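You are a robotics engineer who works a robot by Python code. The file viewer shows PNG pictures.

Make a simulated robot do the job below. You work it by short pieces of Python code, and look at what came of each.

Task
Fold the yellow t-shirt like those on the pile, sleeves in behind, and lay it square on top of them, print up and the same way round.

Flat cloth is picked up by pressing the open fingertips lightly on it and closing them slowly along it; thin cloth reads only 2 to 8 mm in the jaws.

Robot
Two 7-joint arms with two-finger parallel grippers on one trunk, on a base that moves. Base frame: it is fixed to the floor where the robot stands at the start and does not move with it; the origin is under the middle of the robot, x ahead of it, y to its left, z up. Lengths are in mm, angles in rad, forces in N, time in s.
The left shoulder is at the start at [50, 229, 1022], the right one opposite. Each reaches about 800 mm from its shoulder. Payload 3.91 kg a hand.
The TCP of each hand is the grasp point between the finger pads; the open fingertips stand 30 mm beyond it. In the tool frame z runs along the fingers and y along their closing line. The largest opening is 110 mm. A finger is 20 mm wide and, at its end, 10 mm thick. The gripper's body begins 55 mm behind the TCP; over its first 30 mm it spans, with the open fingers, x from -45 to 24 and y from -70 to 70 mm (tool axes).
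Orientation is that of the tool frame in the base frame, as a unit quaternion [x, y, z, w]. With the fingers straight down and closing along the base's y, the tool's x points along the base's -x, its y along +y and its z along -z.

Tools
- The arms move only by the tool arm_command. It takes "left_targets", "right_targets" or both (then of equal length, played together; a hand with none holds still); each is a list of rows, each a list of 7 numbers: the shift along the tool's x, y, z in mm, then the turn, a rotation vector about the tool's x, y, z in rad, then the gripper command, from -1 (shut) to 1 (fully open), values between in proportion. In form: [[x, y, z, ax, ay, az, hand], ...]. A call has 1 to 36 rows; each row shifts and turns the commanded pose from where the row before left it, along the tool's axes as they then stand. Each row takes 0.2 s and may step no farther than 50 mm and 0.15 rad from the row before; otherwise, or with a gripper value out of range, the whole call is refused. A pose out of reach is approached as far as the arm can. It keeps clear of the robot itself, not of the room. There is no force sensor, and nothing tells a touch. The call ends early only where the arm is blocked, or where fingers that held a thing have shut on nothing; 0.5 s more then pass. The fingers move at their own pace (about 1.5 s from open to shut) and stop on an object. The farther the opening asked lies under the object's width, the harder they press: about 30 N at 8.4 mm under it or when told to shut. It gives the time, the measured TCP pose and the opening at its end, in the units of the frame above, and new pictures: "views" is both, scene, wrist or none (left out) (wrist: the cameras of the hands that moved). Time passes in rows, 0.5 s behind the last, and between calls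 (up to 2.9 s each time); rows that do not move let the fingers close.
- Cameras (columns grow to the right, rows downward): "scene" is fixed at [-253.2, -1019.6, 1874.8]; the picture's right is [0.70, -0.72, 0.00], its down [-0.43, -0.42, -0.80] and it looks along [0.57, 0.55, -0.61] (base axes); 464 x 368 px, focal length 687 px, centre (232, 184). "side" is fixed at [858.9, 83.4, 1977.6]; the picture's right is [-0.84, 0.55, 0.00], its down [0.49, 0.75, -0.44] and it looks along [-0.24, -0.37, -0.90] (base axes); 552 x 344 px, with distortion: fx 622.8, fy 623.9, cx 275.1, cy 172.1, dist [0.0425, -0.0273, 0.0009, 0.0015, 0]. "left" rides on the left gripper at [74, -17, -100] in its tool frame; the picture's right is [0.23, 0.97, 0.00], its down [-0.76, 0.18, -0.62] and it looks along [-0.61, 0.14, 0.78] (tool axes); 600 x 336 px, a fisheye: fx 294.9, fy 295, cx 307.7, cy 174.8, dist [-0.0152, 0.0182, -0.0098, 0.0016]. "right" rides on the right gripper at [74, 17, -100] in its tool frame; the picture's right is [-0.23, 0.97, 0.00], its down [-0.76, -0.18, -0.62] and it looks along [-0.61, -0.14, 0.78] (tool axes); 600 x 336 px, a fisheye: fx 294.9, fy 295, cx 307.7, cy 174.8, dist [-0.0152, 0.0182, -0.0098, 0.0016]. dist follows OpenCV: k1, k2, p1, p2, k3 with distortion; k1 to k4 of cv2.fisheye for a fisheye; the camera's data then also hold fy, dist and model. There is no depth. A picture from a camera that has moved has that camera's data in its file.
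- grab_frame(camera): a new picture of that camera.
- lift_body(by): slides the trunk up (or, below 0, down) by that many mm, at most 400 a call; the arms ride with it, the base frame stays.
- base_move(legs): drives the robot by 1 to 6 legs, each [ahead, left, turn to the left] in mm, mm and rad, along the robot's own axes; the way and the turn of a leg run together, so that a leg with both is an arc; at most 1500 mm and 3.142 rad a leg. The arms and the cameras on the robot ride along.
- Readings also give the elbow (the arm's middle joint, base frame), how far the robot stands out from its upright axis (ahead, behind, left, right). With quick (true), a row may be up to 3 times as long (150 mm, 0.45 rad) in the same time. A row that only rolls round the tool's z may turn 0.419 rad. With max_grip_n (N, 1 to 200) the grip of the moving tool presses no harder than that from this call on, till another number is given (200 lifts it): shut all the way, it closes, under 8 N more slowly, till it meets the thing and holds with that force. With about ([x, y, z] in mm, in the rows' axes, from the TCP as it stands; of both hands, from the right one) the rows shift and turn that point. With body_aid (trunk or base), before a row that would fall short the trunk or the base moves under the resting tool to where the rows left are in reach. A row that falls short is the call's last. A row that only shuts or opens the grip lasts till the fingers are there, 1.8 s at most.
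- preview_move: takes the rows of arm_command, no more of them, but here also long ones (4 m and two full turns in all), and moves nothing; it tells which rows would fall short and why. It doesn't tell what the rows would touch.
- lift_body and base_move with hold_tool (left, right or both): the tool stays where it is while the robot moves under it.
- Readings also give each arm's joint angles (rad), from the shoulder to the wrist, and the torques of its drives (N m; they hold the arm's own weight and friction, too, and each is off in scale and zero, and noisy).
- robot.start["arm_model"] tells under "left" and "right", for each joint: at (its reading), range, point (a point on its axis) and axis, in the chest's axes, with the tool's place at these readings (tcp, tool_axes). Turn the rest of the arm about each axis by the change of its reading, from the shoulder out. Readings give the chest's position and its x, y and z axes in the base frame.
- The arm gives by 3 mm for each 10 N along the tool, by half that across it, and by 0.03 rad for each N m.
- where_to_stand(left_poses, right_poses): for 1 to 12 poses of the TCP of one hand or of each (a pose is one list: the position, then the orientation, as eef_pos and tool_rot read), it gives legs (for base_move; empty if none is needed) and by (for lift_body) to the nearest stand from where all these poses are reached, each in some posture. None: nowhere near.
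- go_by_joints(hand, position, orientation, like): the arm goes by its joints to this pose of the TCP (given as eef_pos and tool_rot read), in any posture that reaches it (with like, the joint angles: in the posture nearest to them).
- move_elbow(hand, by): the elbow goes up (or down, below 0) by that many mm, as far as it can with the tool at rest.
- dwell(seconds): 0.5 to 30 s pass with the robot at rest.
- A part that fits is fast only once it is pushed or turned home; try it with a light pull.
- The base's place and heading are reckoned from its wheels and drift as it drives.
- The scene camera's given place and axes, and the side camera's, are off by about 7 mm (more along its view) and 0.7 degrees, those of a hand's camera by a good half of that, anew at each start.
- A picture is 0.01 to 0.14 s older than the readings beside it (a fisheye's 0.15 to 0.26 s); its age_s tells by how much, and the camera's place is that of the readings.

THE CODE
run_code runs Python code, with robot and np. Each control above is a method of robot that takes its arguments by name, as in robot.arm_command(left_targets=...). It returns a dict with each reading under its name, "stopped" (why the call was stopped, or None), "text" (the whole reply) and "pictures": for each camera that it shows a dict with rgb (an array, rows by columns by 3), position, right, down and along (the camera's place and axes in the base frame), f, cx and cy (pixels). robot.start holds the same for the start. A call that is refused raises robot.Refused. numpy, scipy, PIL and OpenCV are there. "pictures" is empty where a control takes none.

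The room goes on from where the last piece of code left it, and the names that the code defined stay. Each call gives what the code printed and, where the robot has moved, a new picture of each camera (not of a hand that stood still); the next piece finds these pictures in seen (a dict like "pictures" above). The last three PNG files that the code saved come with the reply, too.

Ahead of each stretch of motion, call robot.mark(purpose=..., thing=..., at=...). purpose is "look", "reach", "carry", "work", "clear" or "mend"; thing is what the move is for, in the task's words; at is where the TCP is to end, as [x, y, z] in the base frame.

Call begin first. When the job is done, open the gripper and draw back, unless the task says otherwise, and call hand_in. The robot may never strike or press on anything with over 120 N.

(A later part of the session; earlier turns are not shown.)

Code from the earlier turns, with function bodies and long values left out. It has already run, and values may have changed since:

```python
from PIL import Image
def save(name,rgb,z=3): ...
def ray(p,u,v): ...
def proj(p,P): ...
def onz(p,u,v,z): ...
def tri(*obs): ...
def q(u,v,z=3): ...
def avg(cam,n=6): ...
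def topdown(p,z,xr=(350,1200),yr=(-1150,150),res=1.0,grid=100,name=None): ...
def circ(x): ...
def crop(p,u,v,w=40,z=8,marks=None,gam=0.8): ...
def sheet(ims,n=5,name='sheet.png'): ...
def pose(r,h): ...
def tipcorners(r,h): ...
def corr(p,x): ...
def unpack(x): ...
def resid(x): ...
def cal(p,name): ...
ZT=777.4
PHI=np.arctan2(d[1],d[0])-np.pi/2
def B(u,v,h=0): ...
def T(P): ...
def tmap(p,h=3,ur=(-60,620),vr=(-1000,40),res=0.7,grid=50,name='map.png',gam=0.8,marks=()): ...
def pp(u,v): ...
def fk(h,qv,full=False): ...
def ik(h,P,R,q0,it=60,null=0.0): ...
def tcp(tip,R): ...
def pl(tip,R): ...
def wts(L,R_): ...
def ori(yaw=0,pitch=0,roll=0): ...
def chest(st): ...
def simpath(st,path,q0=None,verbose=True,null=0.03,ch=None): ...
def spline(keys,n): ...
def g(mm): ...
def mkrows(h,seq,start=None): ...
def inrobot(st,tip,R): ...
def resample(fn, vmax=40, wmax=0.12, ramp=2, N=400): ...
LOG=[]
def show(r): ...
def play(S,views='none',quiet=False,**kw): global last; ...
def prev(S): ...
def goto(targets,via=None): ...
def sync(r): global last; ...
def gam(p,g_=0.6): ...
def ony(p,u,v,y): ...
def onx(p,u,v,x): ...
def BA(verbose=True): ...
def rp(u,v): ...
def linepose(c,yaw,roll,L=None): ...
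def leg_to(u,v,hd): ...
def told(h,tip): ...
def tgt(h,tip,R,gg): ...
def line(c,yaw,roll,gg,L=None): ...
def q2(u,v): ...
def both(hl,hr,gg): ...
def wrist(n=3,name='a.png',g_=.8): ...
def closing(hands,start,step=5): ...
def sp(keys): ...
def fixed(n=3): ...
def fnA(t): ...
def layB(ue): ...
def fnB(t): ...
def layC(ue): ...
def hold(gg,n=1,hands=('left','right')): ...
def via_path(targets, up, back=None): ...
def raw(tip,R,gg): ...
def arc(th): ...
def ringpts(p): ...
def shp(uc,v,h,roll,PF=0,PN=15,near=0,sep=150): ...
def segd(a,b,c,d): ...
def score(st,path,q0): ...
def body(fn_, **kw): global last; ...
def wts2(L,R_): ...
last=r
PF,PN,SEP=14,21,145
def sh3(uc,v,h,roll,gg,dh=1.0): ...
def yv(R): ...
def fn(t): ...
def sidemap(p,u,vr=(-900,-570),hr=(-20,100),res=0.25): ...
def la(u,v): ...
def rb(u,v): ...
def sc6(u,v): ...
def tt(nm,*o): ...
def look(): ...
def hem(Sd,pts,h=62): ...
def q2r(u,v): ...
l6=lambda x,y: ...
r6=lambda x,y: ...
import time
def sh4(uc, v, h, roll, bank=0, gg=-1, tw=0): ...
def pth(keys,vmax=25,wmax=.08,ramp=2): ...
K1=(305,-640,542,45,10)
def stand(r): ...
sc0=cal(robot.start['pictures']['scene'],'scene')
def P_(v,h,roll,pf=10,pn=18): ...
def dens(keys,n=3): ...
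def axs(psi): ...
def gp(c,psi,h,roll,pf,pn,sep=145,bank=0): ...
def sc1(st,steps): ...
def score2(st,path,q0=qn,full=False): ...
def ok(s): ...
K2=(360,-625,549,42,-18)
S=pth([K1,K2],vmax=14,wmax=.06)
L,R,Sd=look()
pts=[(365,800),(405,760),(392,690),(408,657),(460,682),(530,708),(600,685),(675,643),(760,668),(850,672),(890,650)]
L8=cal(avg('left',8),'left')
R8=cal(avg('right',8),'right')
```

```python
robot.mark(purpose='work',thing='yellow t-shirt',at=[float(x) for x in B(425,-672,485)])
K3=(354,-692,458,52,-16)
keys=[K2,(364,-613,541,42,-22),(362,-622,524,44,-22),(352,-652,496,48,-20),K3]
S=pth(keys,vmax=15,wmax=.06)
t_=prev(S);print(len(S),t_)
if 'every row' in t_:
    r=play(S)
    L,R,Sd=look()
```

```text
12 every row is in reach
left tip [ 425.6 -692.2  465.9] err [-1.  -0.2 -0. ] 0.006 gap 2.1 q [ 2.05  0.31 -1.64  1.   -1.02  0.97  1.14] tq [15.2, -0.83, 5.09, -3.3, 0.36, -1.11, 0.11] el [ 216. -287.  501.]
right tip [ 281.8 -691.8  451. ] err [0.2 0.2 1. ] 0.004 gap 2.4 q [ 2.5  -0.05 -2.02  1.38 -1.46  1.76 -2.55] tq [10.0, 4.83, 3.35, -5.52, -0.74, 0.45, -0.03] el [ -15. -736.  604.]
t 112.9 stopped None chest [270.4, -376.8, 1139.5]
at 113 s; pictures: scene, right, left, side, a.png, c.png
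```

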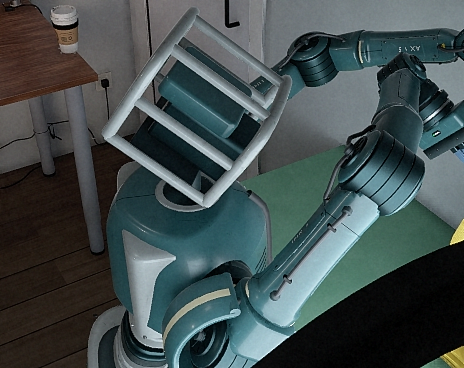

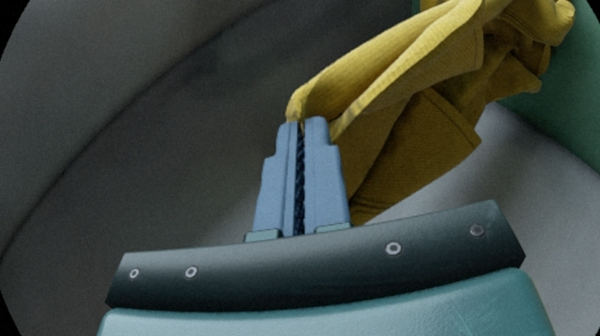

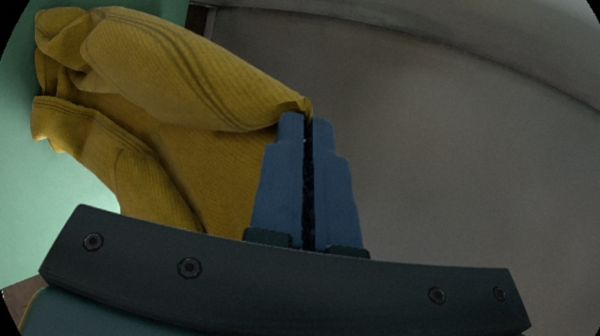

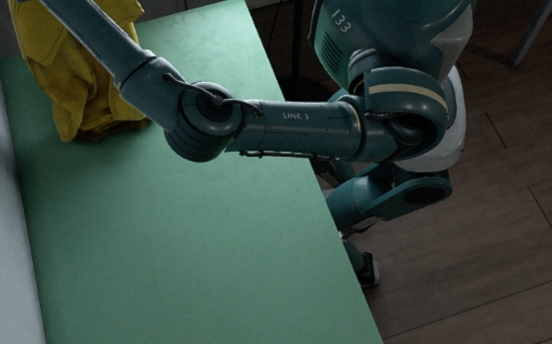

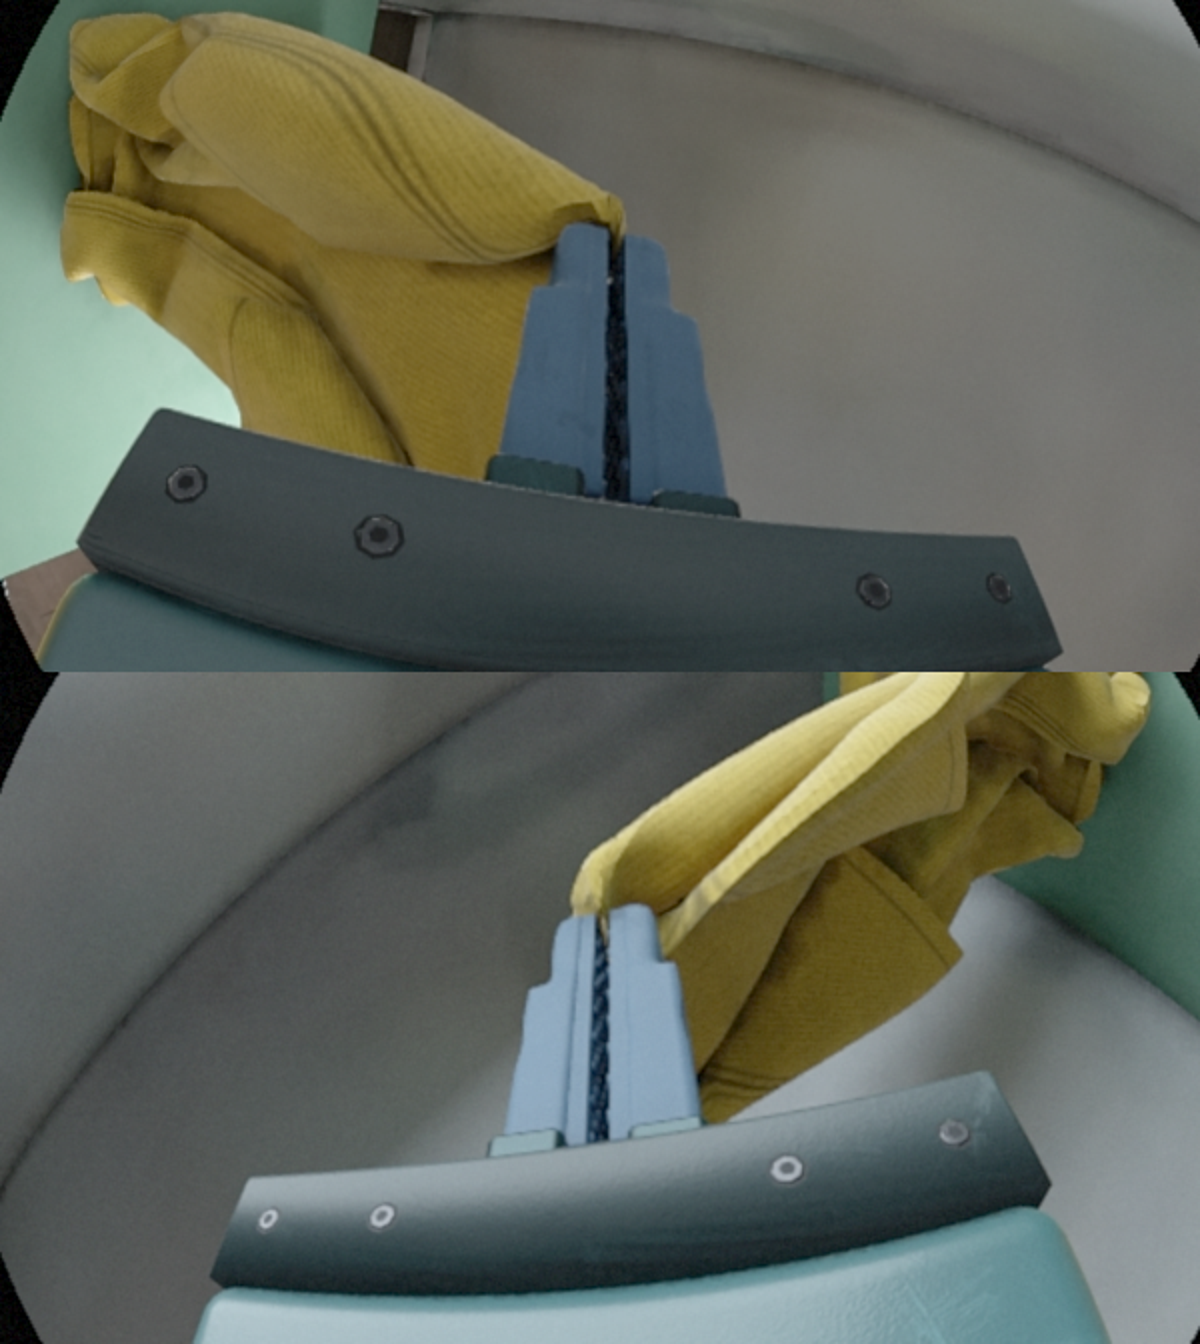

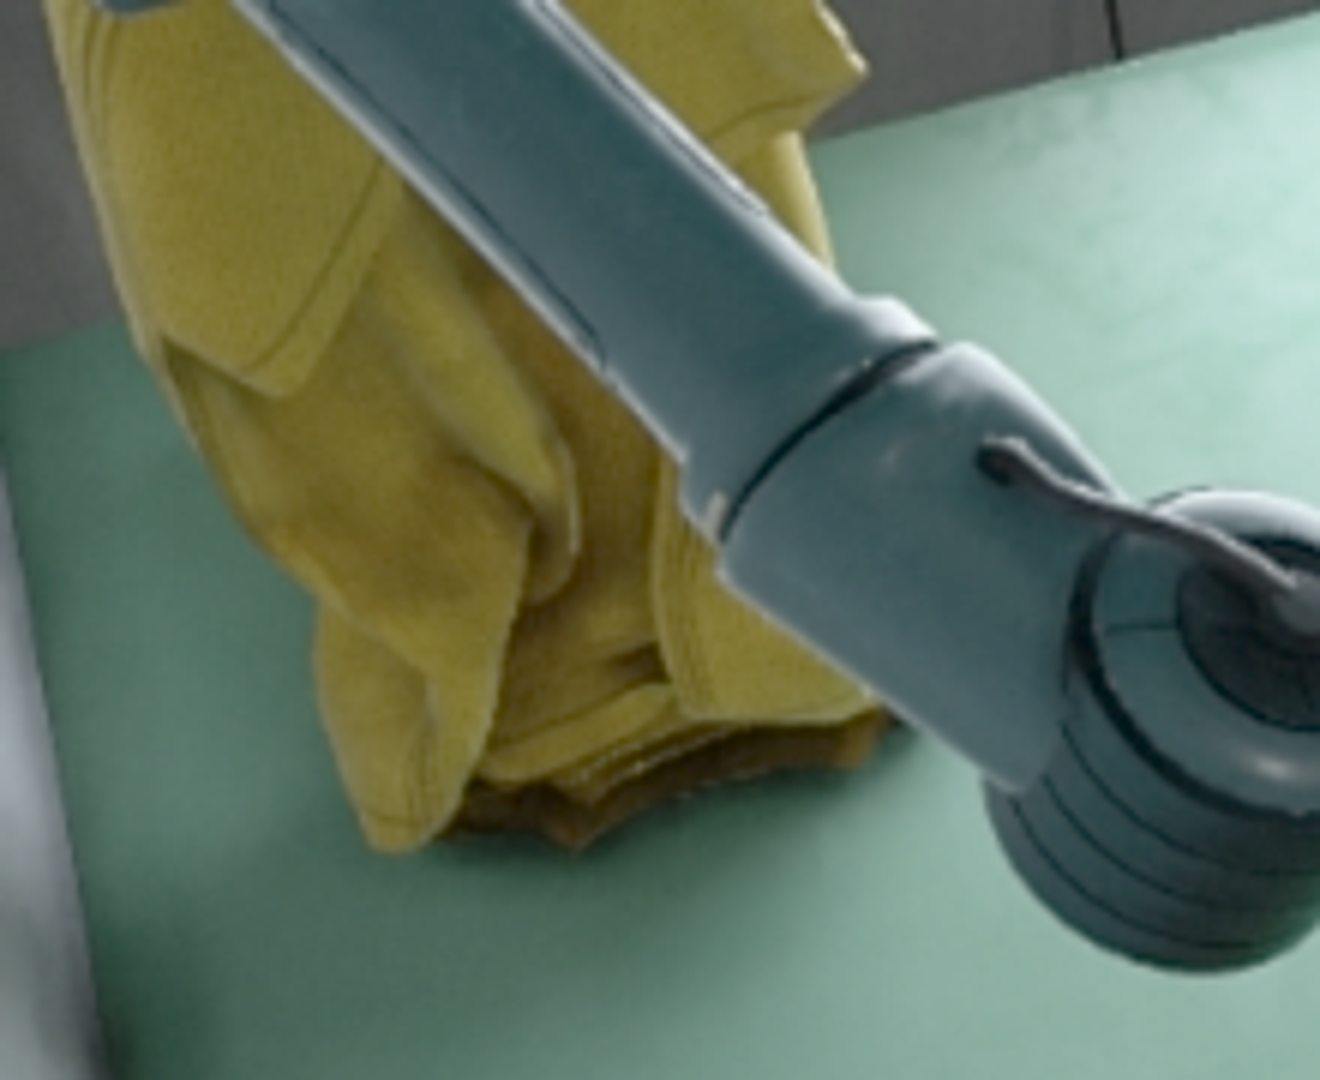

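```python
def zooms(lb=(0,200,20,220),rb=(0,200,390,590)):
    L8=cal(avg('left',8),'left');R8=cal(avg('right',8),'right')
    Image.fromarray(gam(L8,.55)[lb[0]:lb[1],lb[2]:lb[3]]).resize(((lb[3]-lb[2])*6,(lb[1]-lb[0])*6),Image.BICUBIC).save('l.png')
    Image.fromarray(gam(R8,.5)[rb[0]:rb[1],rb[2]:rb[3]]).resize(((rb[3]-rb[2])*6,(rb[1]-rb[0])*6),Image.BICUBIC).save('r.png')
zooms()
for hh in (62,80): print(hh,[tuple(x) for x in np.array(hem(Sd,[(390,852),(475,778),(520,782),(660,690),(690,720),(840,722),(315,660)],h=hh)).astype(int).tolist()])
for nm,o in dict(fc=[(R,540,(850-672)/2),(Sd,*sc6(390,850))],fc2=[(L,38,10),(Sd,*sc6(390,850))],bk=[(R,515,(775-672)/2),(Sd,*sc6(530,520))]).items():
    X,e=tri(*o);print(nm,T(X).round(),e)
```

```text
62 [(475, -593), (442, -613), (427, -607), (373, -628), (366, -613), (316, -595), (486, -679)]
80 [(471, -582), (439, -601), (424, -595), (371, -616), (364, -601), (315, -584), (483, -666)]
fc [ 480. -606.   47.] [2.7, 2.7]
fc2 [ 485. -612.   33.] [4.7, 4.7]
bk [ 393. -661.  129.] [2.4, 2.4]
at 113 s; pictures: l.png, r.png
```

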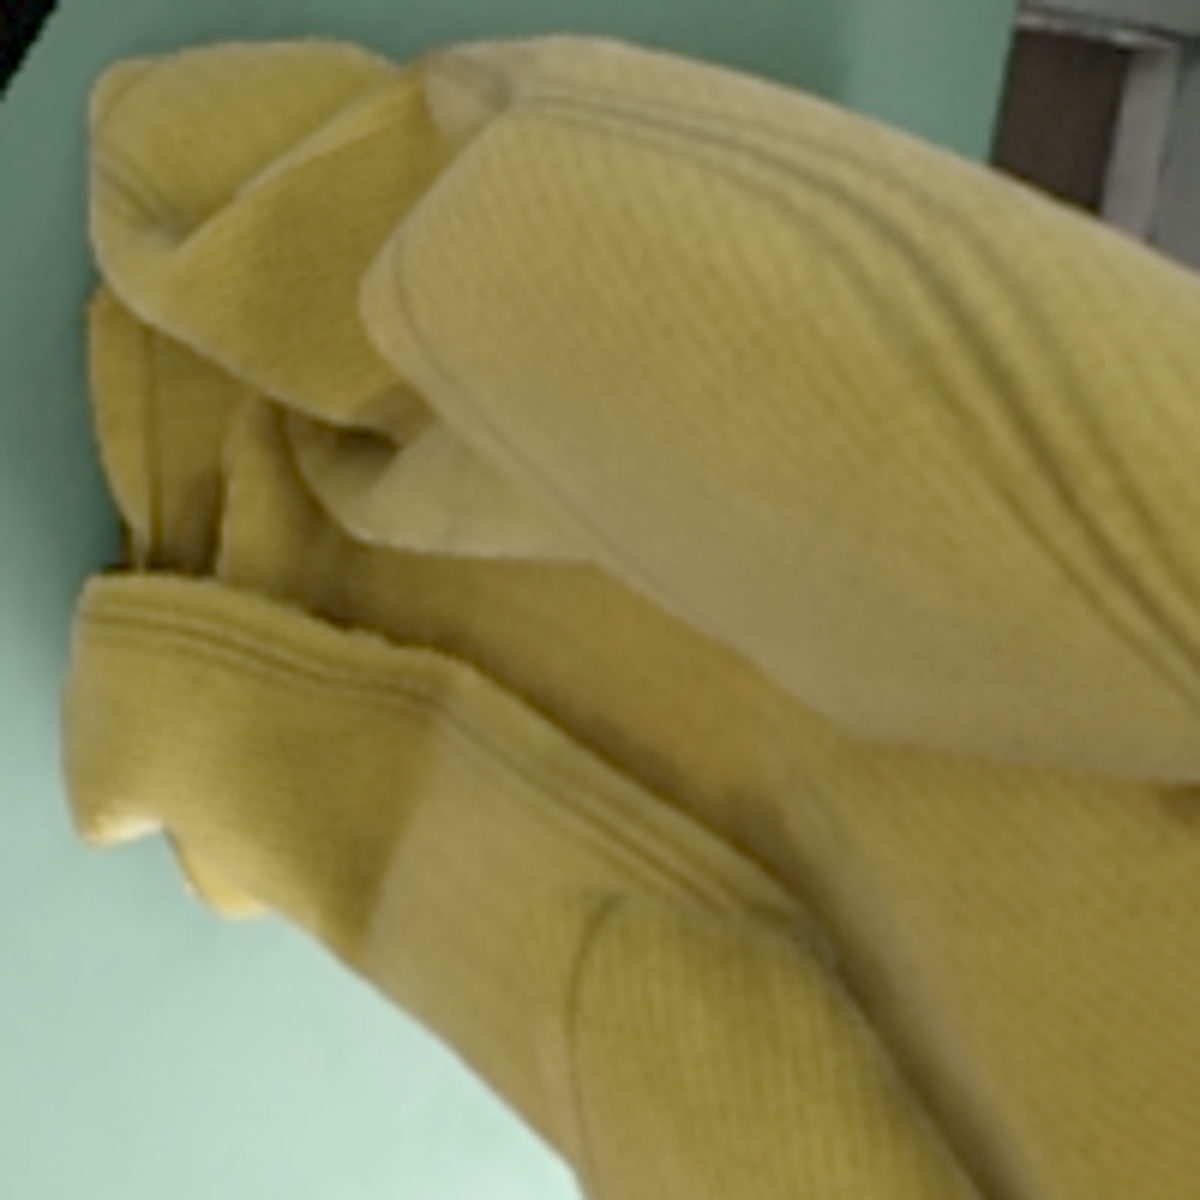

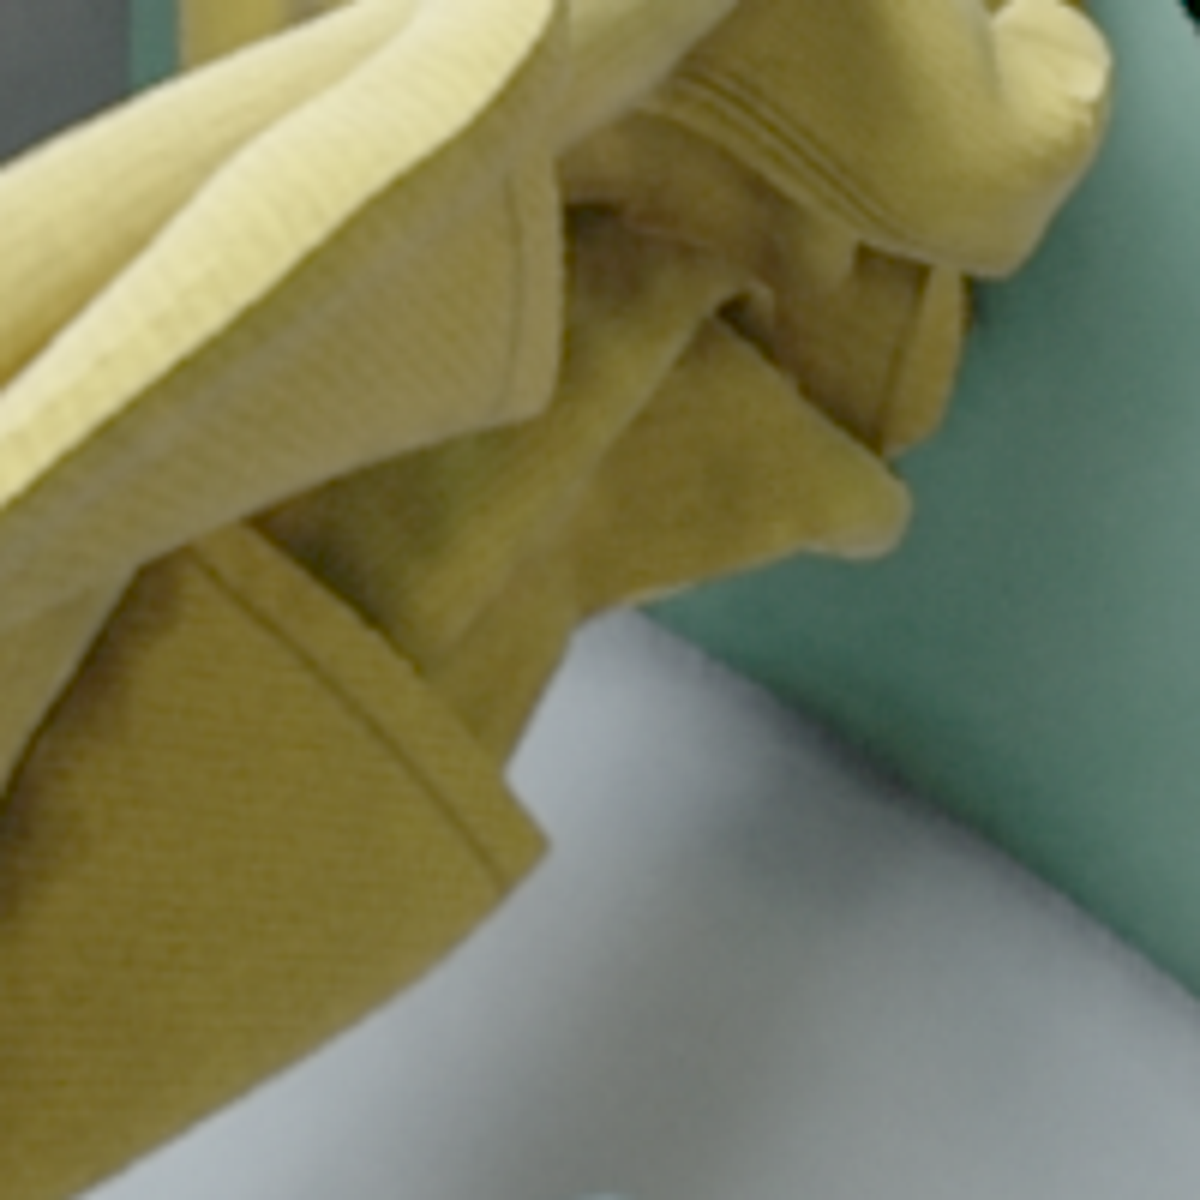

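```python
scn=cal(avg('scene',4),'scene');sdn=cal(avg('side',4),'side')
c=T(np.array(last['chest position']))[:2];hd=np.radians(stand(last)[2]);Wb=np.array([[np.cos(hd),np.sin(hd)],[-np.sin(hd),np.cos(hd)]])
for z in(200,260,320):
    print(z,[(Wb@(T(onz(scn,x/3,y/3,z))[:2]-c)).round().tolist() for x,y in[(368,917),(320,935),(280,965),(263,1010),(260,1090)]])
print('leg',[T(onz(sc0,x/3,y/3,z))[:2].round() for x,y,z in[(528,740,750),(545,1100,300),(585,1100,300),(545,1100,200),(585,1100,200)]])
Image.fromarray(gam(sdn,.5)[150:344,290:480]).resize((190*5,194*5),Image.BICUBIC).save('s.png')
t0=time.time()
for rho in(8,20,32):
    print('rho',rho)
    for x in(400,450,500,550,600):
        row=''
        for y in range(-200,241,40):
            cc=np.array([x,y]);s=score2((0,0,0,1060),[gp(cc,rho,8,0,12,24)])
            row+=' #' if (s[0]==0 and s[1]<=595 and s[2]>=.06 and s[4]>=125) else (' +' if s[0]==0 and s[4]>=105 else ' .')
        print(x,row)
print(time.time()-t0)
```

```text
200 [[-94.0, 756.0], [-147.0, 741.0], [-192.0, 707.0], [-212.0, 649.0], [-220.0, 546.0]]
260 [[-94.0, 700.0], [-145.0, 685.0], [-188.0, 652.0], [-207.0, 596.0], [-215.0, 497.0]]
320 [[-93.0, 643.0], [-142.0, 629.0], [-183.0, 597.0], [-202.0, 543.0], [-210.0, 447.0]]
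leg [array([  -0., -109.]), array([  -8., -113.]), array([  24., -132.]), array([ 25., -42.]), array([ 59., -63.])]
rho 8
400  . . . # # # # # # # + .
450  . + # # # # # # # # + .
500  . . # # # # # # # # + .
550  . . . . # # # # # # + .
600  . . . . . . . + + + . .
rho 20
400  . . . . # # # # # # # .
450  . + # # # # # # # # # +
500  . . # # # # # # # # # +
550  . . . + # # # # # # # +
600  . . . . . . + # # # # .
rho 32
400  . . . # # # # # # # # #
450  . # # # # # # # # # # #
500  . . # # # # # # # # # #
550  . . . + # # # # # # # #
600  . . . . . . + # # # # #
2.808779001235962
at 113 s; pictures: s.png
```

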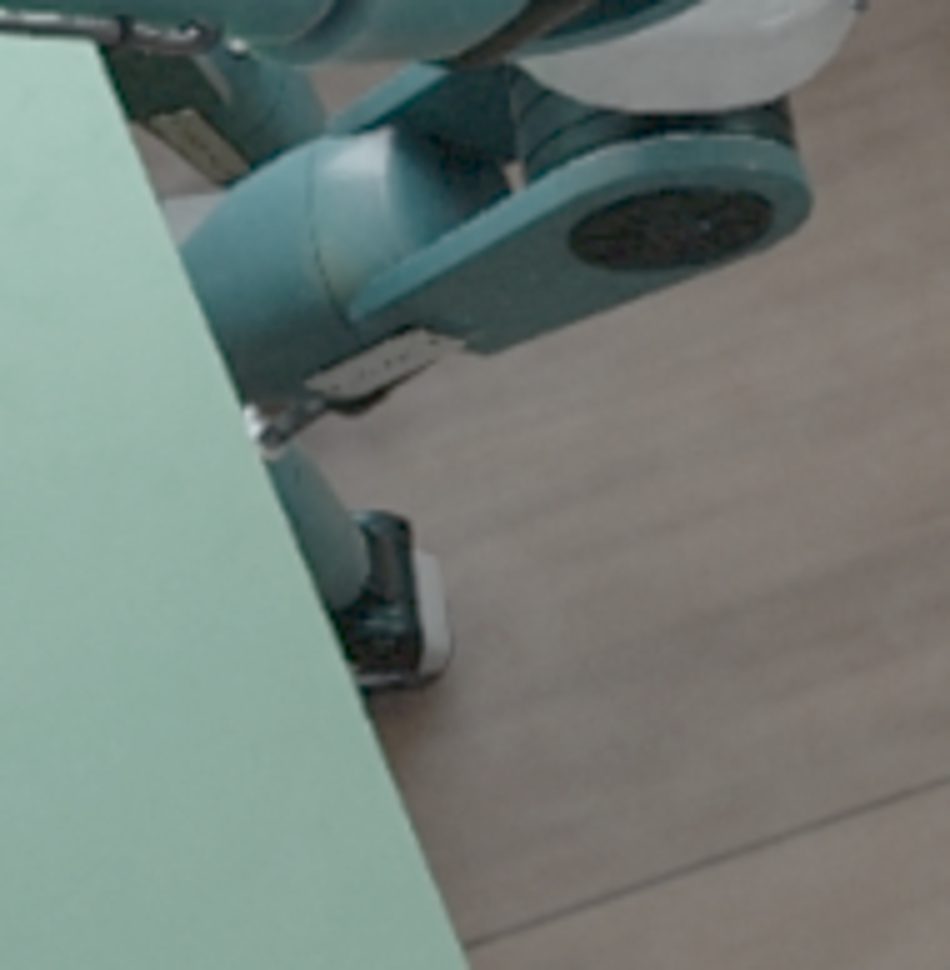

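```python
def legclear(st):
    u,v,hd=st[:3];a=np.radians(hd);W=np.array([[np.cos(a),np.sin(a)],[-np.sin(a),np.cos(a)]]);d=999
    for p_ in[(5,-50),(5,-120),(50,-120)]:
        x,y=W@(np.array(p_)-[u,v]);d=min(d,np.hypot(max(0,x-300),max(0,abs(y)-240)))
    return round(d)
def ok2(s,el=-840): return s[0]==0 and s[1]<=595 and s[2]>=.06 and s[3]>=el and s[4]>=125
out=[]
for psi in(0,8,16):
  for nu in(170,210,250,290):
    al,ac=axs(psi);hc=np.array([nu-495*al[0],-35-92*np.sin(np.radians(psi))])
    if hc[0]<115: continue
    Hs=[];Ns=[];Zs=[]
    for u0 in(-200,-260,-320,-380):
      for v0 in(-150,-220,-290,-360,-430):
        for hd in(-24,-16,-8,0,8,16):
            st=(u0,v0,hd,1100)
            if legclear(st)<30: continue
            if v0>=-360 and hd>=-16:
                s=score2(st,[gp(hc+al*15,psi,8,6,12,24)])
                if ok2(s):Hs.append(st[:3])
            if v0<=-290 and hd<=0:
                s=score2(st,[gp(hc+al*480,psi,8,-6,12,24),gp(hc+al*480,psi,25,-22,12,24)])
                if ok2(s):Ns.append(st[:3])
    print(psi,nu,hc.round(),'\n  H',Hs,'\n  N',Ns)
```

```text
0 170 [170. -35.] 
  H [(-320, -220, 8), (-380, -150, 0)] 
  N [(-260, -360, -24), (-260, -360, -16), (-320, -360, -24), (-320, -430, -24), (-380, -430, -24)]
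0 210 [210. -35.] 
  H [] 
  N [(-200, -360, -24), (-260, -360, -24), (-260, -360, -16), (-320, -430, -24), (-320, -430, -16)]
0 250 [250. -35.] 
  H [] 
  N [(-200, -360, -24), (-200, -360, -16), (-260, -360, -24), (-260, -430, -24), (-260, -430, -16), (-320, -430, -24)]
0 290 [290. -35.] 
  H [] 
  N [(-200, -360, -24), (-200, -430, -24), (-260, -430, -24)]
8 210 [141. -48.] 
  H [(-320, -220, 8), (-320, -220, 16), (-320, -290, 16), (-380, -150, -8), (-380, -150, 0), (-380, -150, 8), (-380, -150, 16), (-380, -220, 0), (-380, -220, 8)] 
  N [(-260, -360, -24), (-320, -430, -24)]
8 250 [181. -48.] 
  H [(-320, -220, 8), (-320, -220, 16), (-380, -150, -8), (-380, -150, 0), (-380, -220, 0)] 
  N [(-200, -360, -24)]
8 290 [221. -48.] 
  H [(-320, -220, 8), (-380, -150, -8)] 
  N [(-200, -360, -24), (-260, -430, -24)]
16 290 [154. -60.] 
  H [(-320, -220, 8), (-320, -220, 16), (-320, -290, 8), (-320, -290, 16), (-380, -150, -16), (-380, -150, -8), (-380, -150, 0), (-380, -150, 8), (-380, -150, 16), (-380, -220, 0), (-380, -220, 8), (-380, -220, 16), (-380, -290, 8)] 
  N [(-200, -360, -24), (-260, -430, -24)]
at 113 s; pictures: none, as the robot has not moved
```

```python
HD=-18.8
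qc={h:np.array(last[h+'_joint angles']) for h in('left','right')}
def dpath(keys,n=3):
    f=sp(keys);return [gp(k[:2],*k[2:7],bank=k[7]) for k in f(np.linspace(0,1,n*(len(keys)-1)+1))]
# keys: u,v,psi,h,roll,pf,pn,bank
lift=[(354,-692,0,458,52,14,21,-16),(345,-650,0,530,42,14,21,-14),(329,-590,0,535,25,14,21,-12)]
print('lift',score2((-183,-472,HD,1139),dpath(lift),qc))
for Zs in[(-370,0),(-370,60),(-370,120)]:
    d=np.array(Zs)-[-183,-472]
    dn=[(329+d[0],-590+d[1],0,535,25,14,21,-12),(150,30,3,480,0,14,22,-12),(150,50,7,300,-15,13,23,-8),(150,45,10,70,-28,12,24,-4)]
    print(Zs,np.round(dn[0][:2]),score2((*Zs,HD,1139),dpath(dn),qc))
for psi,nu in((12,270),(12,250),(14,285)):
    al,ac=axs(psi);hc=np.array([nu-495*al[0],-35-92*np.sin(np.radians(psi))]);print(psi,nu,hc.round())
    for z in(1139,1060):
      print(z,' H',[((u0,v0),s) for u0 in(-340,-370,-400) for v0 in(-40,-90,-140) for s in[score2((u0,v0,HD,z),[gp(hc+al*15,psi,8,6,12,24)])] if ok2(s)])
      print(z,' N',[((u0,v0),s) for u0 in(-210,-240,-270,-300) for v0 in(-340,-370,-400,-430) for s in[score2((u0,v0,HD,z),[gp(hc+al*480,psi,8,-6,12,24),gp(hc+al*480,psi,25,-25,12,24)])] if ok2(s,-850)])
```

```text
lift (0, 600, 0.11, -737, 131)
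(-370, 0) [ 142 -118] (0, 600, 0.1, -328, 130)
(-370, 60) [142 -58] (0, 602, 0.14, -322, 128)
(-370, 120) [142   2] (4, 611, 0.08, -309, 120)
12 270 [167. -54.]
1139  H [((-340, -40), (0, 478, 0.28, -320, 188)), ((-340, -90), (0, 471, 0.14, -327, 187)), ((-370, -40), (0, 504, 0.27, -316, 185)), ((-370, -90), (0, 495, 0.13, -324, 183)), ((-400, -40), (0, 531, 0.25, -309, 179)), ((-400, -90), (0, 520, 0.11, -317, 178))]
1139  N [((-210, -400), (0, 589, 0.22, -848, 181))]
1060  H [((-340, -40), (0, 462, 0.34, -335, 187)), ((-340, -90), (0, 451, 0.2, -342, 186)), ((-340, -140), (0, 480, 0.06, -348, 184)), ((-370, -40), (0, 488, 0.32, -331, 184)), ((-370, -90), (0, 476, 0.18, -338, 182)), ((-400, -40), (0, 516, 0.3, -323, 178)), ((-400, -90), (0, 502, 0.16, -331, 176))]
1060  N []
12 250 [147. -54.]
1139  H [((-340, -40), (0, 461, 0.29, -322, 189)), ((-340, -90), (0, 455, 0.15, -329, 189)), ((-370, -40), (0, 487, 0.28, -319, 187)), ((-370, -90), (0, 479, 0.14, -327, 186)), ((-400, -40), (0, 513, 0.26, -314, 183)), ((-400, -90), (0, 503, 0.13, -322, 182))]
1139  N []
1060  H [((-340, -40), (0, 444, 0.35, -337, 189)), ((-340, -90), (0, 435, 0.2, -343, 188)), ((-340, -140), (0, 464, 0.06, -349, 186)), ((-370, -40), (0, 470, 0.34, -334, 186)), ((-370, -90), (0, 459, 0.19, -341, 185)), ((-400, -40), (0, 497, 0.32, -329, 182)), ((-400, -90), (0, 485, 0.18, -336, 180))]
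1060  N []
14 285 [165. -57.]
1139  H [((-340, -40), (0, 477, 0.31, -328, 189)), ((-340, -90), (0, 466, 0.17, -335, 188)), ((-370, -40), (0, 503, 0.29, -324, 186)), ((-370, -90), (0, 490, 0.16, -332, 185)), ((-400, -40), (0, 530, 0.27, -317, 181)), ((-400, -90), (0, 515, 0.14, -325, 180))]
1139  N []
1060  H [((-340, -40), (0, 460, 0.37, -343, 188)), ((-340, -90), (0, 446, 0.22, -350, 187)), ((-340, -140), (0, 474, 0.08, -356, 186)), ((-370, -40), (0, 487, 0.35, -339, 186)), ((-370, -90), (0, 471, 0.21, -346, 184)), ((-370, -140), (0, 498, 0.07, -352, 181)), ((-400, -40), (0, 514, 0.32, -331, 181)), ((-400, -90), (0, 497, 0.19, -339, 179))]
1060  N []
at 113 s; pictures: none, as the robot has not moved
```

```python
pile=[(367,-700,0,330,35,14,21,0),(367,-815,0,305,62,14,21,0),(367,-800,0,260,62,14,21,0),(367,-720,0,170,58,14,21,0),(367,-630,0,92,50,14,21,0)]
for psi,nu in((10,280),(10,310),(14,310)):
    al,ac=axs(psi);hc=np.array([nu-495*al[0],-35-92*np.sin(np.radians(psi))]);print(psi,nu,hc.round())
    print(' H',[((u0,v0,hd),s[1:]) for u0 in(-350,) for v0 in(-90,-140) for hd in(-19,-12) for s in[score2((u0,v0,hd,1139),[gp(hc+al*15,psi,8,6,12,24)])] if ok2(s)])
    for hd in(-19,-25):
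      for u0,v0 in((-185,-380),(-185,-420),(-185,-450),(-220,-400),(-220,-430)):
        s=score2((u0,v0,hd,1139),[gp(hc+al*480,psi,8,-6,12,24),gp(hc+al*480,psi,25,-25,12,24)])
        print('  N',(u0,v0,hd),s,'OK' if ok2(s,-850) else '', score2((u0,v0,hd,1139),dpath(pile,1)) if nu==280 else '')
```

```text
10 280 [194. -51.]
 H [((-350, -90, -19), (505, 0.1, -315, 180)), ((-350, -90, -12), (519, 0.22, -318, 175)), ((-350, -140, -12), (510, 0.08, -324, 172))]
  N (-185, -380, -19) (0, 592, 0.16, -842, 181) OK (816, 611, 0.02, -778, 115)
  N (-185, -420, -19) (0, 564, 0.32, -862, 186)  (0, 608, 0.17, -792, 133)
  N (-185, -450, -19) (0, 543, 0.37, -874, 187)  (0, 588, 0.15, -801, 145)
  N (-220, -400, -19) (0, 601, 0.17, -842, 172)  (819, 611, 0.02, -771, 107)
  N (-220, -430, -19) (0, 581, 0.31, -855, 179)  (24, 611, 0.07, -782, 107)
  N (-185, -380, -25) (0, 569, 0.35, -833, 187) OK (0, 611, 0.15, -761, 130)
  N (-185, -420, -25) (0, 540, 0.35, -853, 189)  (0, 584, 0.12, -777, 151)
  N (-185, -450, -25) (0, 520, 0.33, -866, 189)  (0, 564, 0.04, -787, 153)
  N (-220, -400, -25) (0, 578, 0.38, -834, 182) OK (20, 611, 0.13, -754, 120)
  N (-220, -430, -25) (0, 558, 0.37, -847, 185) OK (0, 603, 0.05, -766, 134)
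10 310 [224. -51.]
 H [((-350, -90, -19), (529, 0.07, -307, 173)), ((-350, -90, -12), (546, 0.21, -313, 166)), ((-350, -140, -12), (534, 0.07, -319, 163))]
  N (-185, -380, -19) (2, 611, 0.02, -833, 162)  
  N (-185, -420, -19) (0, 584, 0.28, -852, 179)  
  N (-185, -450, -19) (0, 565, 0.38, -865, 182)  
  N (-220, -400, -19) (11, 611, 0.03, -833, 148)  
  N (-220, -430, -19) (0, 603, 0.23, -846, 165)  
  N (-185, -380, -25) (0, 588, 0.31, -826, 181) OK 
  N (-185, -420, -25) (0, 561, 0.37, -845, 185) OK 
  N (-185, -450, -25) (0, 541, 0.35, -857, 186)  
  N (-220, -400, -25) (0, 599, 0.32, -825, 171)  
  N (-220, -430, -25) (0, 580, 0.38, -838, 178) OK 
14 310 [190. -57.]
 H [((-350, -90, -19), (495, 0.15, -331, 185)), ((-350, -90, -12), (516, 0.27, -333, 180)), ((-350, -140, -12), (502, 0.14, -340, 178))]
  N (-185, -380, -19) (1, 611, 0.02, -835, 166)  
  N (-185, -420, -19) (0, 585, 0.29, -854, 182)  
  N (-185, -450, -19) (0, 566, 0.38, -867, 185)  
  N (-220, -400, -19) (12, 611, 0.04, -837, 154)  
  N (-220, -430, -19) (0, 604, 0.23, -850, 168)  
  N (-185, -380, -25) (0, 589, 0.32, -830, 183) OK 
  N (-185, -420, -25) (0, 562, 0.37, -848, 187) OK 
  N (-185, -450, -25) (0, 542, 0.34, -860, 188)  
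  N (-220, -400, -25) (0, 600, 0.32, -828, 175)  
  N (-220, -430, -25) (0, 581, 0.38, -841, 181) OK
at 113 s; pictures: none, as the robot has not moved
```

```python
save('s.png',gam(robot.start['pictures']['side'],.6),3)
print(robot.start.get('stands out'),[ (round(r['time']),r['stands out']) for r in LOG][:8])
Hs=(-345,-165,-6,1139);Ns=(-190,-415,-25,1139)
def ride(p_,a,b):
    th=np.radians(b[2]-a[2]);W=np.array([[np.cos(th),-np.sin(th)],[np.sin(th),np.cos(th)]]);return np.array(b[:2])+W@(np.array(p_)-a[:2])
Bs=(-183,-472,-18.8)
p1=ride((335,-600),Bs,Hs);print(p1)
dn=[(*p1,12.8,532,28,14,21,-12),(180,-60,11,505,-15,14,22,-14),(168,35,8,470,-48,14,22,-14),(165,48,8,300,-45,13,23,-10),(165,45,8,95,-42,12,24,-4),(175,-30,12,70,-32,12,24,0),(180,-110,16,65,-25,12,24,0)]
print(score2(Hs,dpath(dn),qc));simpath(Hs,dpath(dn,1),qc)
print(ride((180,-110),Hs,Ns),ride((170,-60),Hs,Ns))
```

```text
[530.0, 300.0, 340.0, 570.0] [(5, [410.0, 300.0, 330.0, 570.0]), (14, [690.0, 300.0, 300.0, 320.0]), (16, [690.0, 300.0, 300.0, 320.0]), (24, [690.0, 300.0, 300.0, 320.0]), (26, [690.0, 300.0, 300.0, 300.0]), (35, [360.0, 300.0, 560.0, 440.0]), (39, [560.0, 300.0, 480.0, 390.0]), (46, [710.0, 300.0, 330.0, 300.0])]
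[ 188.486 -175.057]
(15, 611, 0.02, -487, 106)
l [ 259 -159  538] e0/0.00 x599 q[ 2.3  0.1 -1.7  0.5 -1.   1.6  0.9] el[-31  51 559] | r [ 118 -191  526] e0/0.00 x561 q[ 2.5 -0.1 -1.8  0.9 -1.2  1.9 -2.6] el[-136 -352  608] | 
l [251 -46 512] e4/0.08 x611 q[ 2.2 -0.2 -2.   0.1 -1.4  2.   0.3] el[-33 -38 536] | r [109 -74 498] e0/0.00 x552 q[ 2.4 -0.1 -1.6  1.  -1.   1.5 -2.2] el[ -99 -383  580] | 
l [240  45 477] e1072/1.97 x611 q[-1.1 -0.4 -1.9  0.1 -1.4  2.  -3. ] el[-540  -48  248] | r [ 96  25 463] e0/0.00 x501 q[ 2.2  0.  -1.5  1.4 -1.1  0.8 -1.8] el[ -63 -414  536] | 
l [237  58 305] e626/2.40 x611 q[ 0.7 -0.4 -1.5  0.1 -1.2  2.  -3. ] el[-112  -94  142] | r [ 93  38 295] e0/0.00 x454 q[ 2.1 -0.  -1.8  1.6 -1.4  0.5 -1.5] el[ -44 -400  506] | 
l [237  55  97] e1/2.19 x518 q[ 1.8  0.2 -2.4  1.2 -1.6  1.5 -3. ] el[ 33  83 417] | r [93 35 93] e0/0.00 x463 q[ 1.7 -0.1 -2.1  1.6 -2.3  0.4 -0.9] el[ -11 -373  386] | 
l [246 -15  70] e1/2.15 x543 q[ 1.7  0.2 -2.2  1.1 -1.6  1.5 -3. ] el[ 38  61 385] | r [104 -45  70] e0/0.00 x442 q[ 1.8 -0.  -2.2  1.7 -2.1  0.3 -1.2] el[ -15 -400  424] | 
l [250 -90  65] e1/2.11 x568 q[ 1.6  0.  -2.1  0.9 -1.6  1.5 -3. ] el[ 37  18 361] | r [ 110 -130   65] e0/0.00 x417 q[ 1.9  0.1 -2.4  1.8 -1.9  0.2 -1.4] el[ -27 -436  459] | 
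[ 324.304 -533.92 ] [ 331.127 -483.388]
at 113 s; pictures: s.png
```

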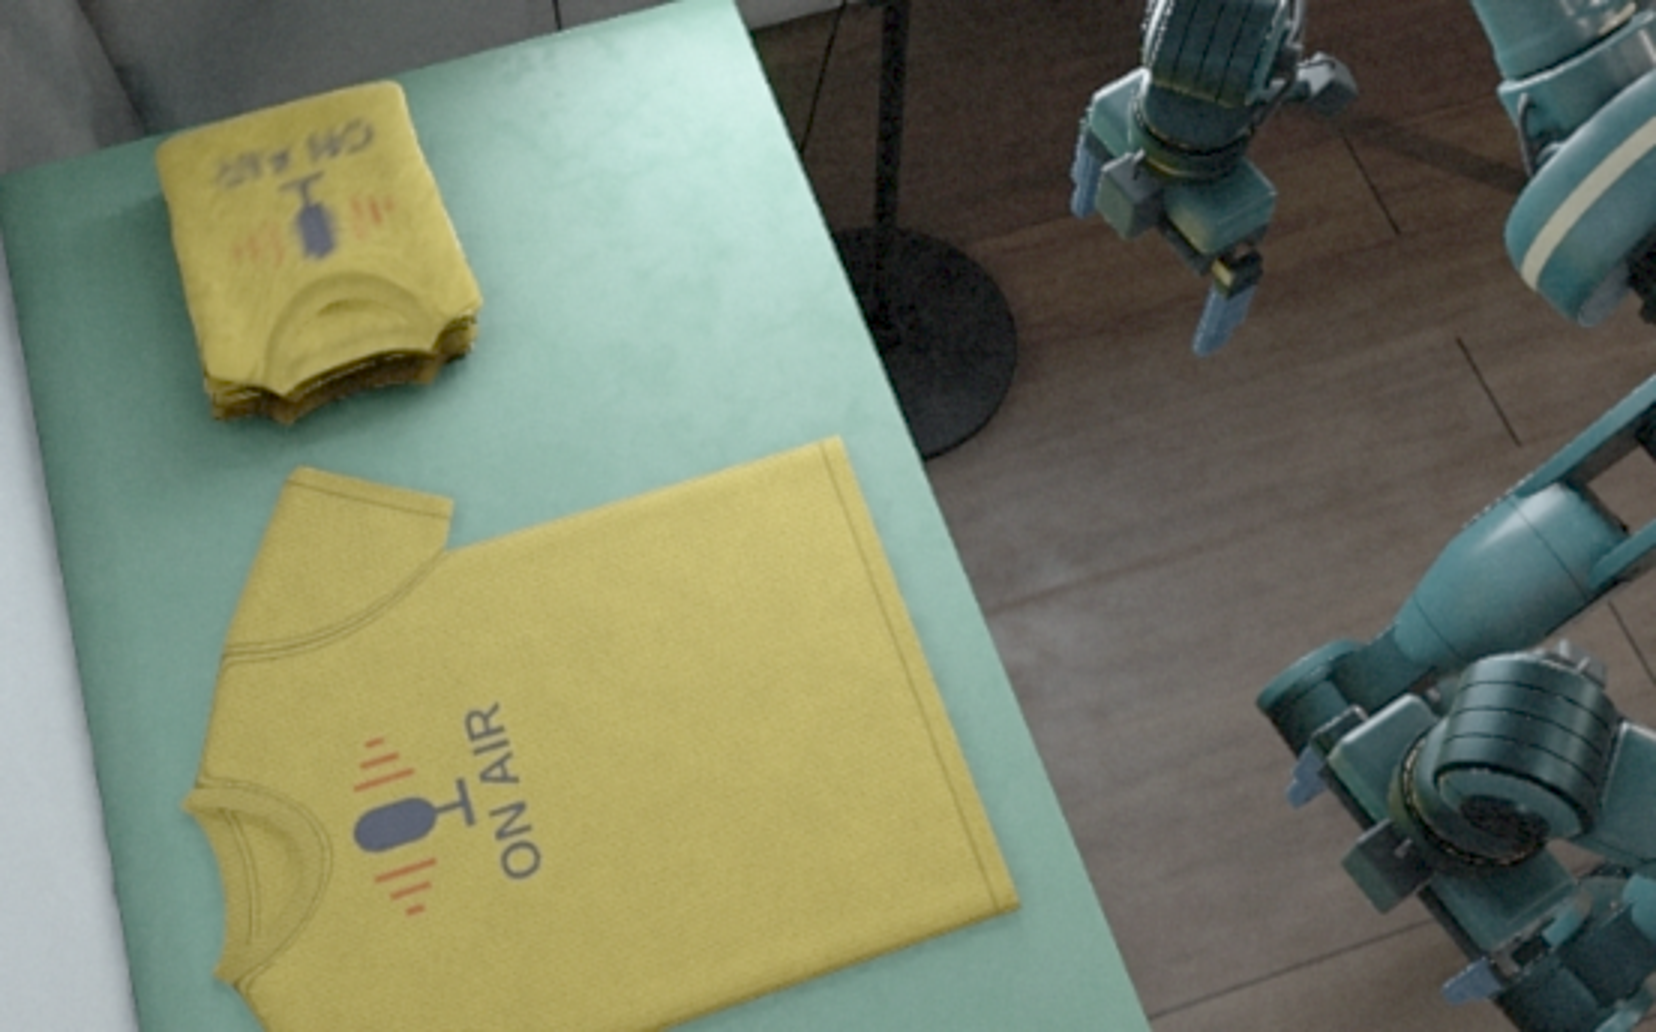

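```python
print('other table',[T(onz(sc0,x/3,y/3,740))[:2].round() for x,y in[(295,228),(0,300),(170,100)]])
def mk(k,gg=-1): return {h:raw(t,R_,gg) for h,(t,R_) in gp(k[:2],*k[2:7],bank=k[7],sep=SEP).items()}
def path(keys,vmax=35,wmax=.10,ramp=2,gg=-1):
    f=sp(keys);return resample(lambda t:mk(f(t),gg),vmax,wmax,ramp)
k0=(354,-692,0,458,52,14,21,-16);k1=(333,-603,0,533,30,14,21,-16)
S=path([k0,(348,-655,0,532,44,14,21,-16),k1],vmax=28)
print(len(S),prev(S))
Z2=(-343,190,HD,1139)
dn=[(173,59,0,533,30,14,21,-16),(170,58,0,400,15,14,22,-14),(168,55,0,220,-8,13,23,-8),(168,50,0,75,-24,12,24,-3)]
print(score2(Z2,dpath(dn),qc));simpath(Z2,dpath(dn,1),qc)
if 'every row' in prev(S):
    robot.mark(purpose='mend',thing='yellow t-shirt',at=[float(x) for x in B(245,60,560)])
    r=play(S)
```

```text
other table [array([171., 810.]), array([-166.,  821.]), array([ 163., 1210.])]
8 every row is in reach
(0, 604, 0.12, -265, 131)
l [246  59 541] e0/0.00 x596 q[ 2.3  0.2 -1.7  0.6 -1.   1.6  0.9] el[ 13 340 559] | r [100  59 525] e0/0.00 x558 q[ 2.5 -0.1 -1.8  1.  -1.2  1.9 -2.6] el[-182  -39  610] | 
l [242  58 407] e0/0.00 x556 q[ 2.2  0.2 -1.8  1.  -1.1  1.5  1.1] el[ 38 359 530] | r [ 98  58 393] e0/0.00 x473 q[ 2.4  0.1 -1.8  1.5 -1.2  1.5 -2.2] el[-167 -128  581] | 
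l [240  55 224] e0/0.00 x556 q[ 1.9  0.  -2.   1.  -1.3  1.5  1.2] el[ 55 292 463] | r [ 96  55 216] e0/0.00 x389 q[ 2.   0.4 -1.9  1.9 -1.5  1.  -1.9] el[-148 -218  491] | 
l [240  50  76] e0/0.00 x604 q[ 1.5 -0.3 -2.2  0.4 -1.5  1.6  1. ] el[ 21 198 341] | r [96 50 73] e0/0.00 x390 q[ 1.7  0.5 -2.1  1.9 -1.9  0.6 -1.8] el[-146 -257  386] | 
left tip [ 404.8 -603.1  541.6] err [-0.6 -0.   0.6] 0.006 gap 2.1 q [ 2.26  0.16 -1.67  0.6  -1.02  1.58  0.96] tq [13.93, 0.0, 3.15, -2.26, 0.23, -0.91, 0.09] el [ 174. -320.  559.]
right tip [ 260.5 -603.1  525.7] err [-0.1 -0.1  0.6] 0.003 gap 2.4 q [ 2.54 -0.14 -1.78  0.98 -1.24  1.88 -2.61] tq [9.41, 6.8, 2.7, -4.65, -0.46, 0.07, 0.0] el [ -21. -702.  610.]
t 115.4 stopped None chest [270.3, -376.8, 1139.5]
at 116 s; pictures: scene, right, left, side
```

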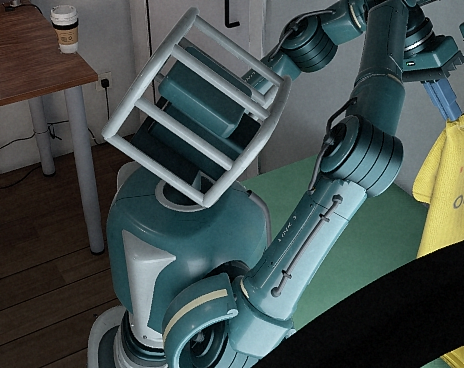

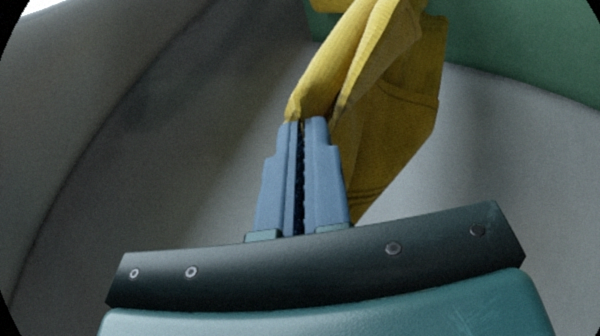

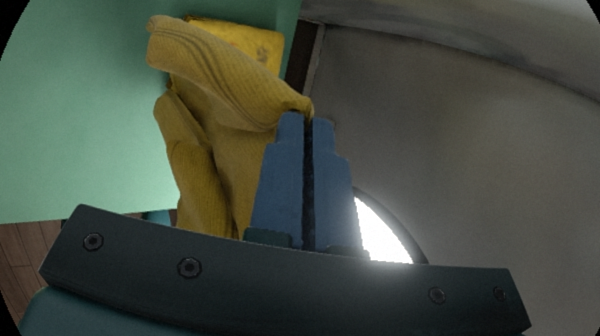

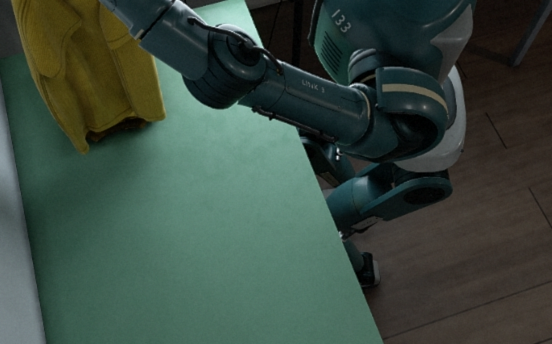

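```python
def legs_to(*sts):
    c=np.array(last['chest position'][:2]);ax=np.array(last['chest axes'])[0];th0=np.arctan2(ax[1],ax[0]);out=[]
    for u,v,hd in sts:
        n=B(u,v)[:2];d=n-c;dt=0 if hd is None else PHI+np.radians(hd)-th0;a=-(th0+dt/2)
        w=np.array([[np.cos(a),-np.sin(a)],[np.sin(a),np.cos(a)]])@d/np.sinc(dt/2/np.pi)
        out.append([float(w[0]),float(w[1]),float(dt)]);c=n;th0+=dt
    return out
lg=legs_to((-345,-190,None),(-345,190,None));print(lg)
r=body(robot.base_move,legs=lg);print(r['text'][:400]);print(stand(r))
```

```text
[[-244.62748428629192, 215.50909059086294, 0.0], [-122.24611875597736, 359.7997866162507, 0.0]]
left tip [249.7  51.8 541.2] err [-0.9 -0.3  0.2] 0.005 gap 2.1 q [ 2.27  0.16 -1.68  0.6  -1.02  1.58  0.95] tq [14.0, -0.7, 2.95, -2.51, 0.34, -0.98, 0.05] el [ 17. 332. 559.]
right tip [104.9  51.6 526.1] err [-0.9  0.3  1. ] 0.004 gap 2.4 q [ 2.54 -0.14 -1.78  0.98 -1.24  1.88 -2.61] tq [8.99, 6.92, 2.77, -4.81, -0.56, 0.12, 0.01] el [-176.  -50.  610.]
t 124.7 stopped None chest [293.2, 293.1, 1139.5]
time: 124.7
left_eef_pos: [823.1, 30.3, 1343.8]
left_tool_rot: [0.954, -0.097, 0.083, 0.27]
left_finger_gap: 2.1
left_joint angles: [2.267, 0.157, -1.676, 0.597, -1.019, 1.578, 0.953]
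left_joint torques: [14.0, -0.7, 2.95, -2.51, 0.34, -0.98, 0.05]
left_elbow: [676.0, 346.1, 1336.0]
right_eef_pos: [679.8, 69.0, 1327.7]
right_tool_rot: [0.077, 0.947, -0.277, 0.142]
right_finger_gap: 2.4
right_joint
(-338, 179, np.float64(-18.5), 1140)
at 125 s; pictures: scene, right, left, side
```

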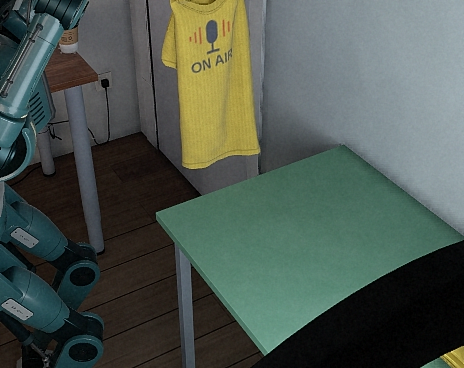

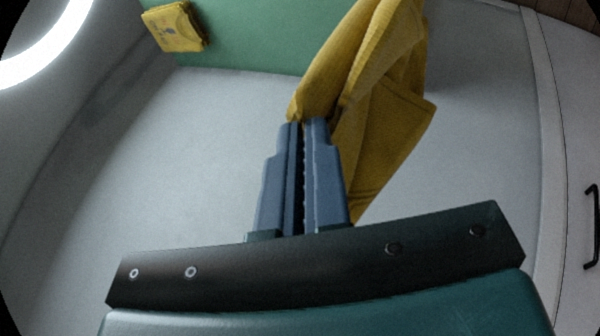

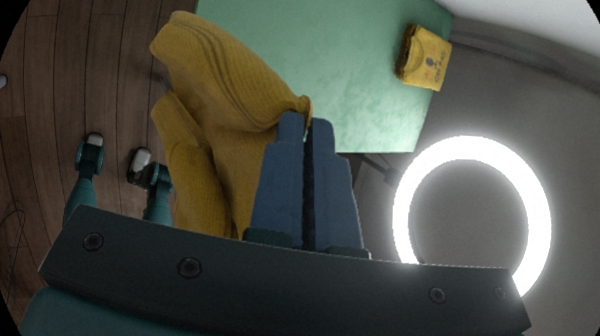

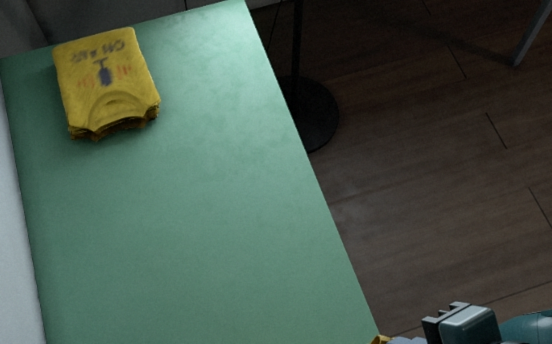

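```python
L,R=wrist(g_=.65);sc=cal(avg('scene',4),'scene');save('s.png',gam(sc,.8),3)
_=tmap(L,h=0,ur=(-100,640),vr=(-1000,200),res=.9,name='m1.png',gam=.6)
for hh in(60,75):print([T(onz(sc,*p_,ZT+hh))[:2].round() for p_ in[(183,167),(205,165),(225,156),(259,153)]])
print(T(onz(sc,156,213,ZT)).round(),T(onz(sc,343,145,ZT)).round())
```

```text
[array([114.,  65.]), array([168.,  44.]), array([233.,  52.]), array([318.,  18.])]
[array([105.,  46.]), array([158.,  25.]), array([222.,  34.]), array([306.,   0.])]
[ 1. -0. -0.] [595.   1.  -0.]
at 127 s; pictures: a.png, s.png, m1.png
```

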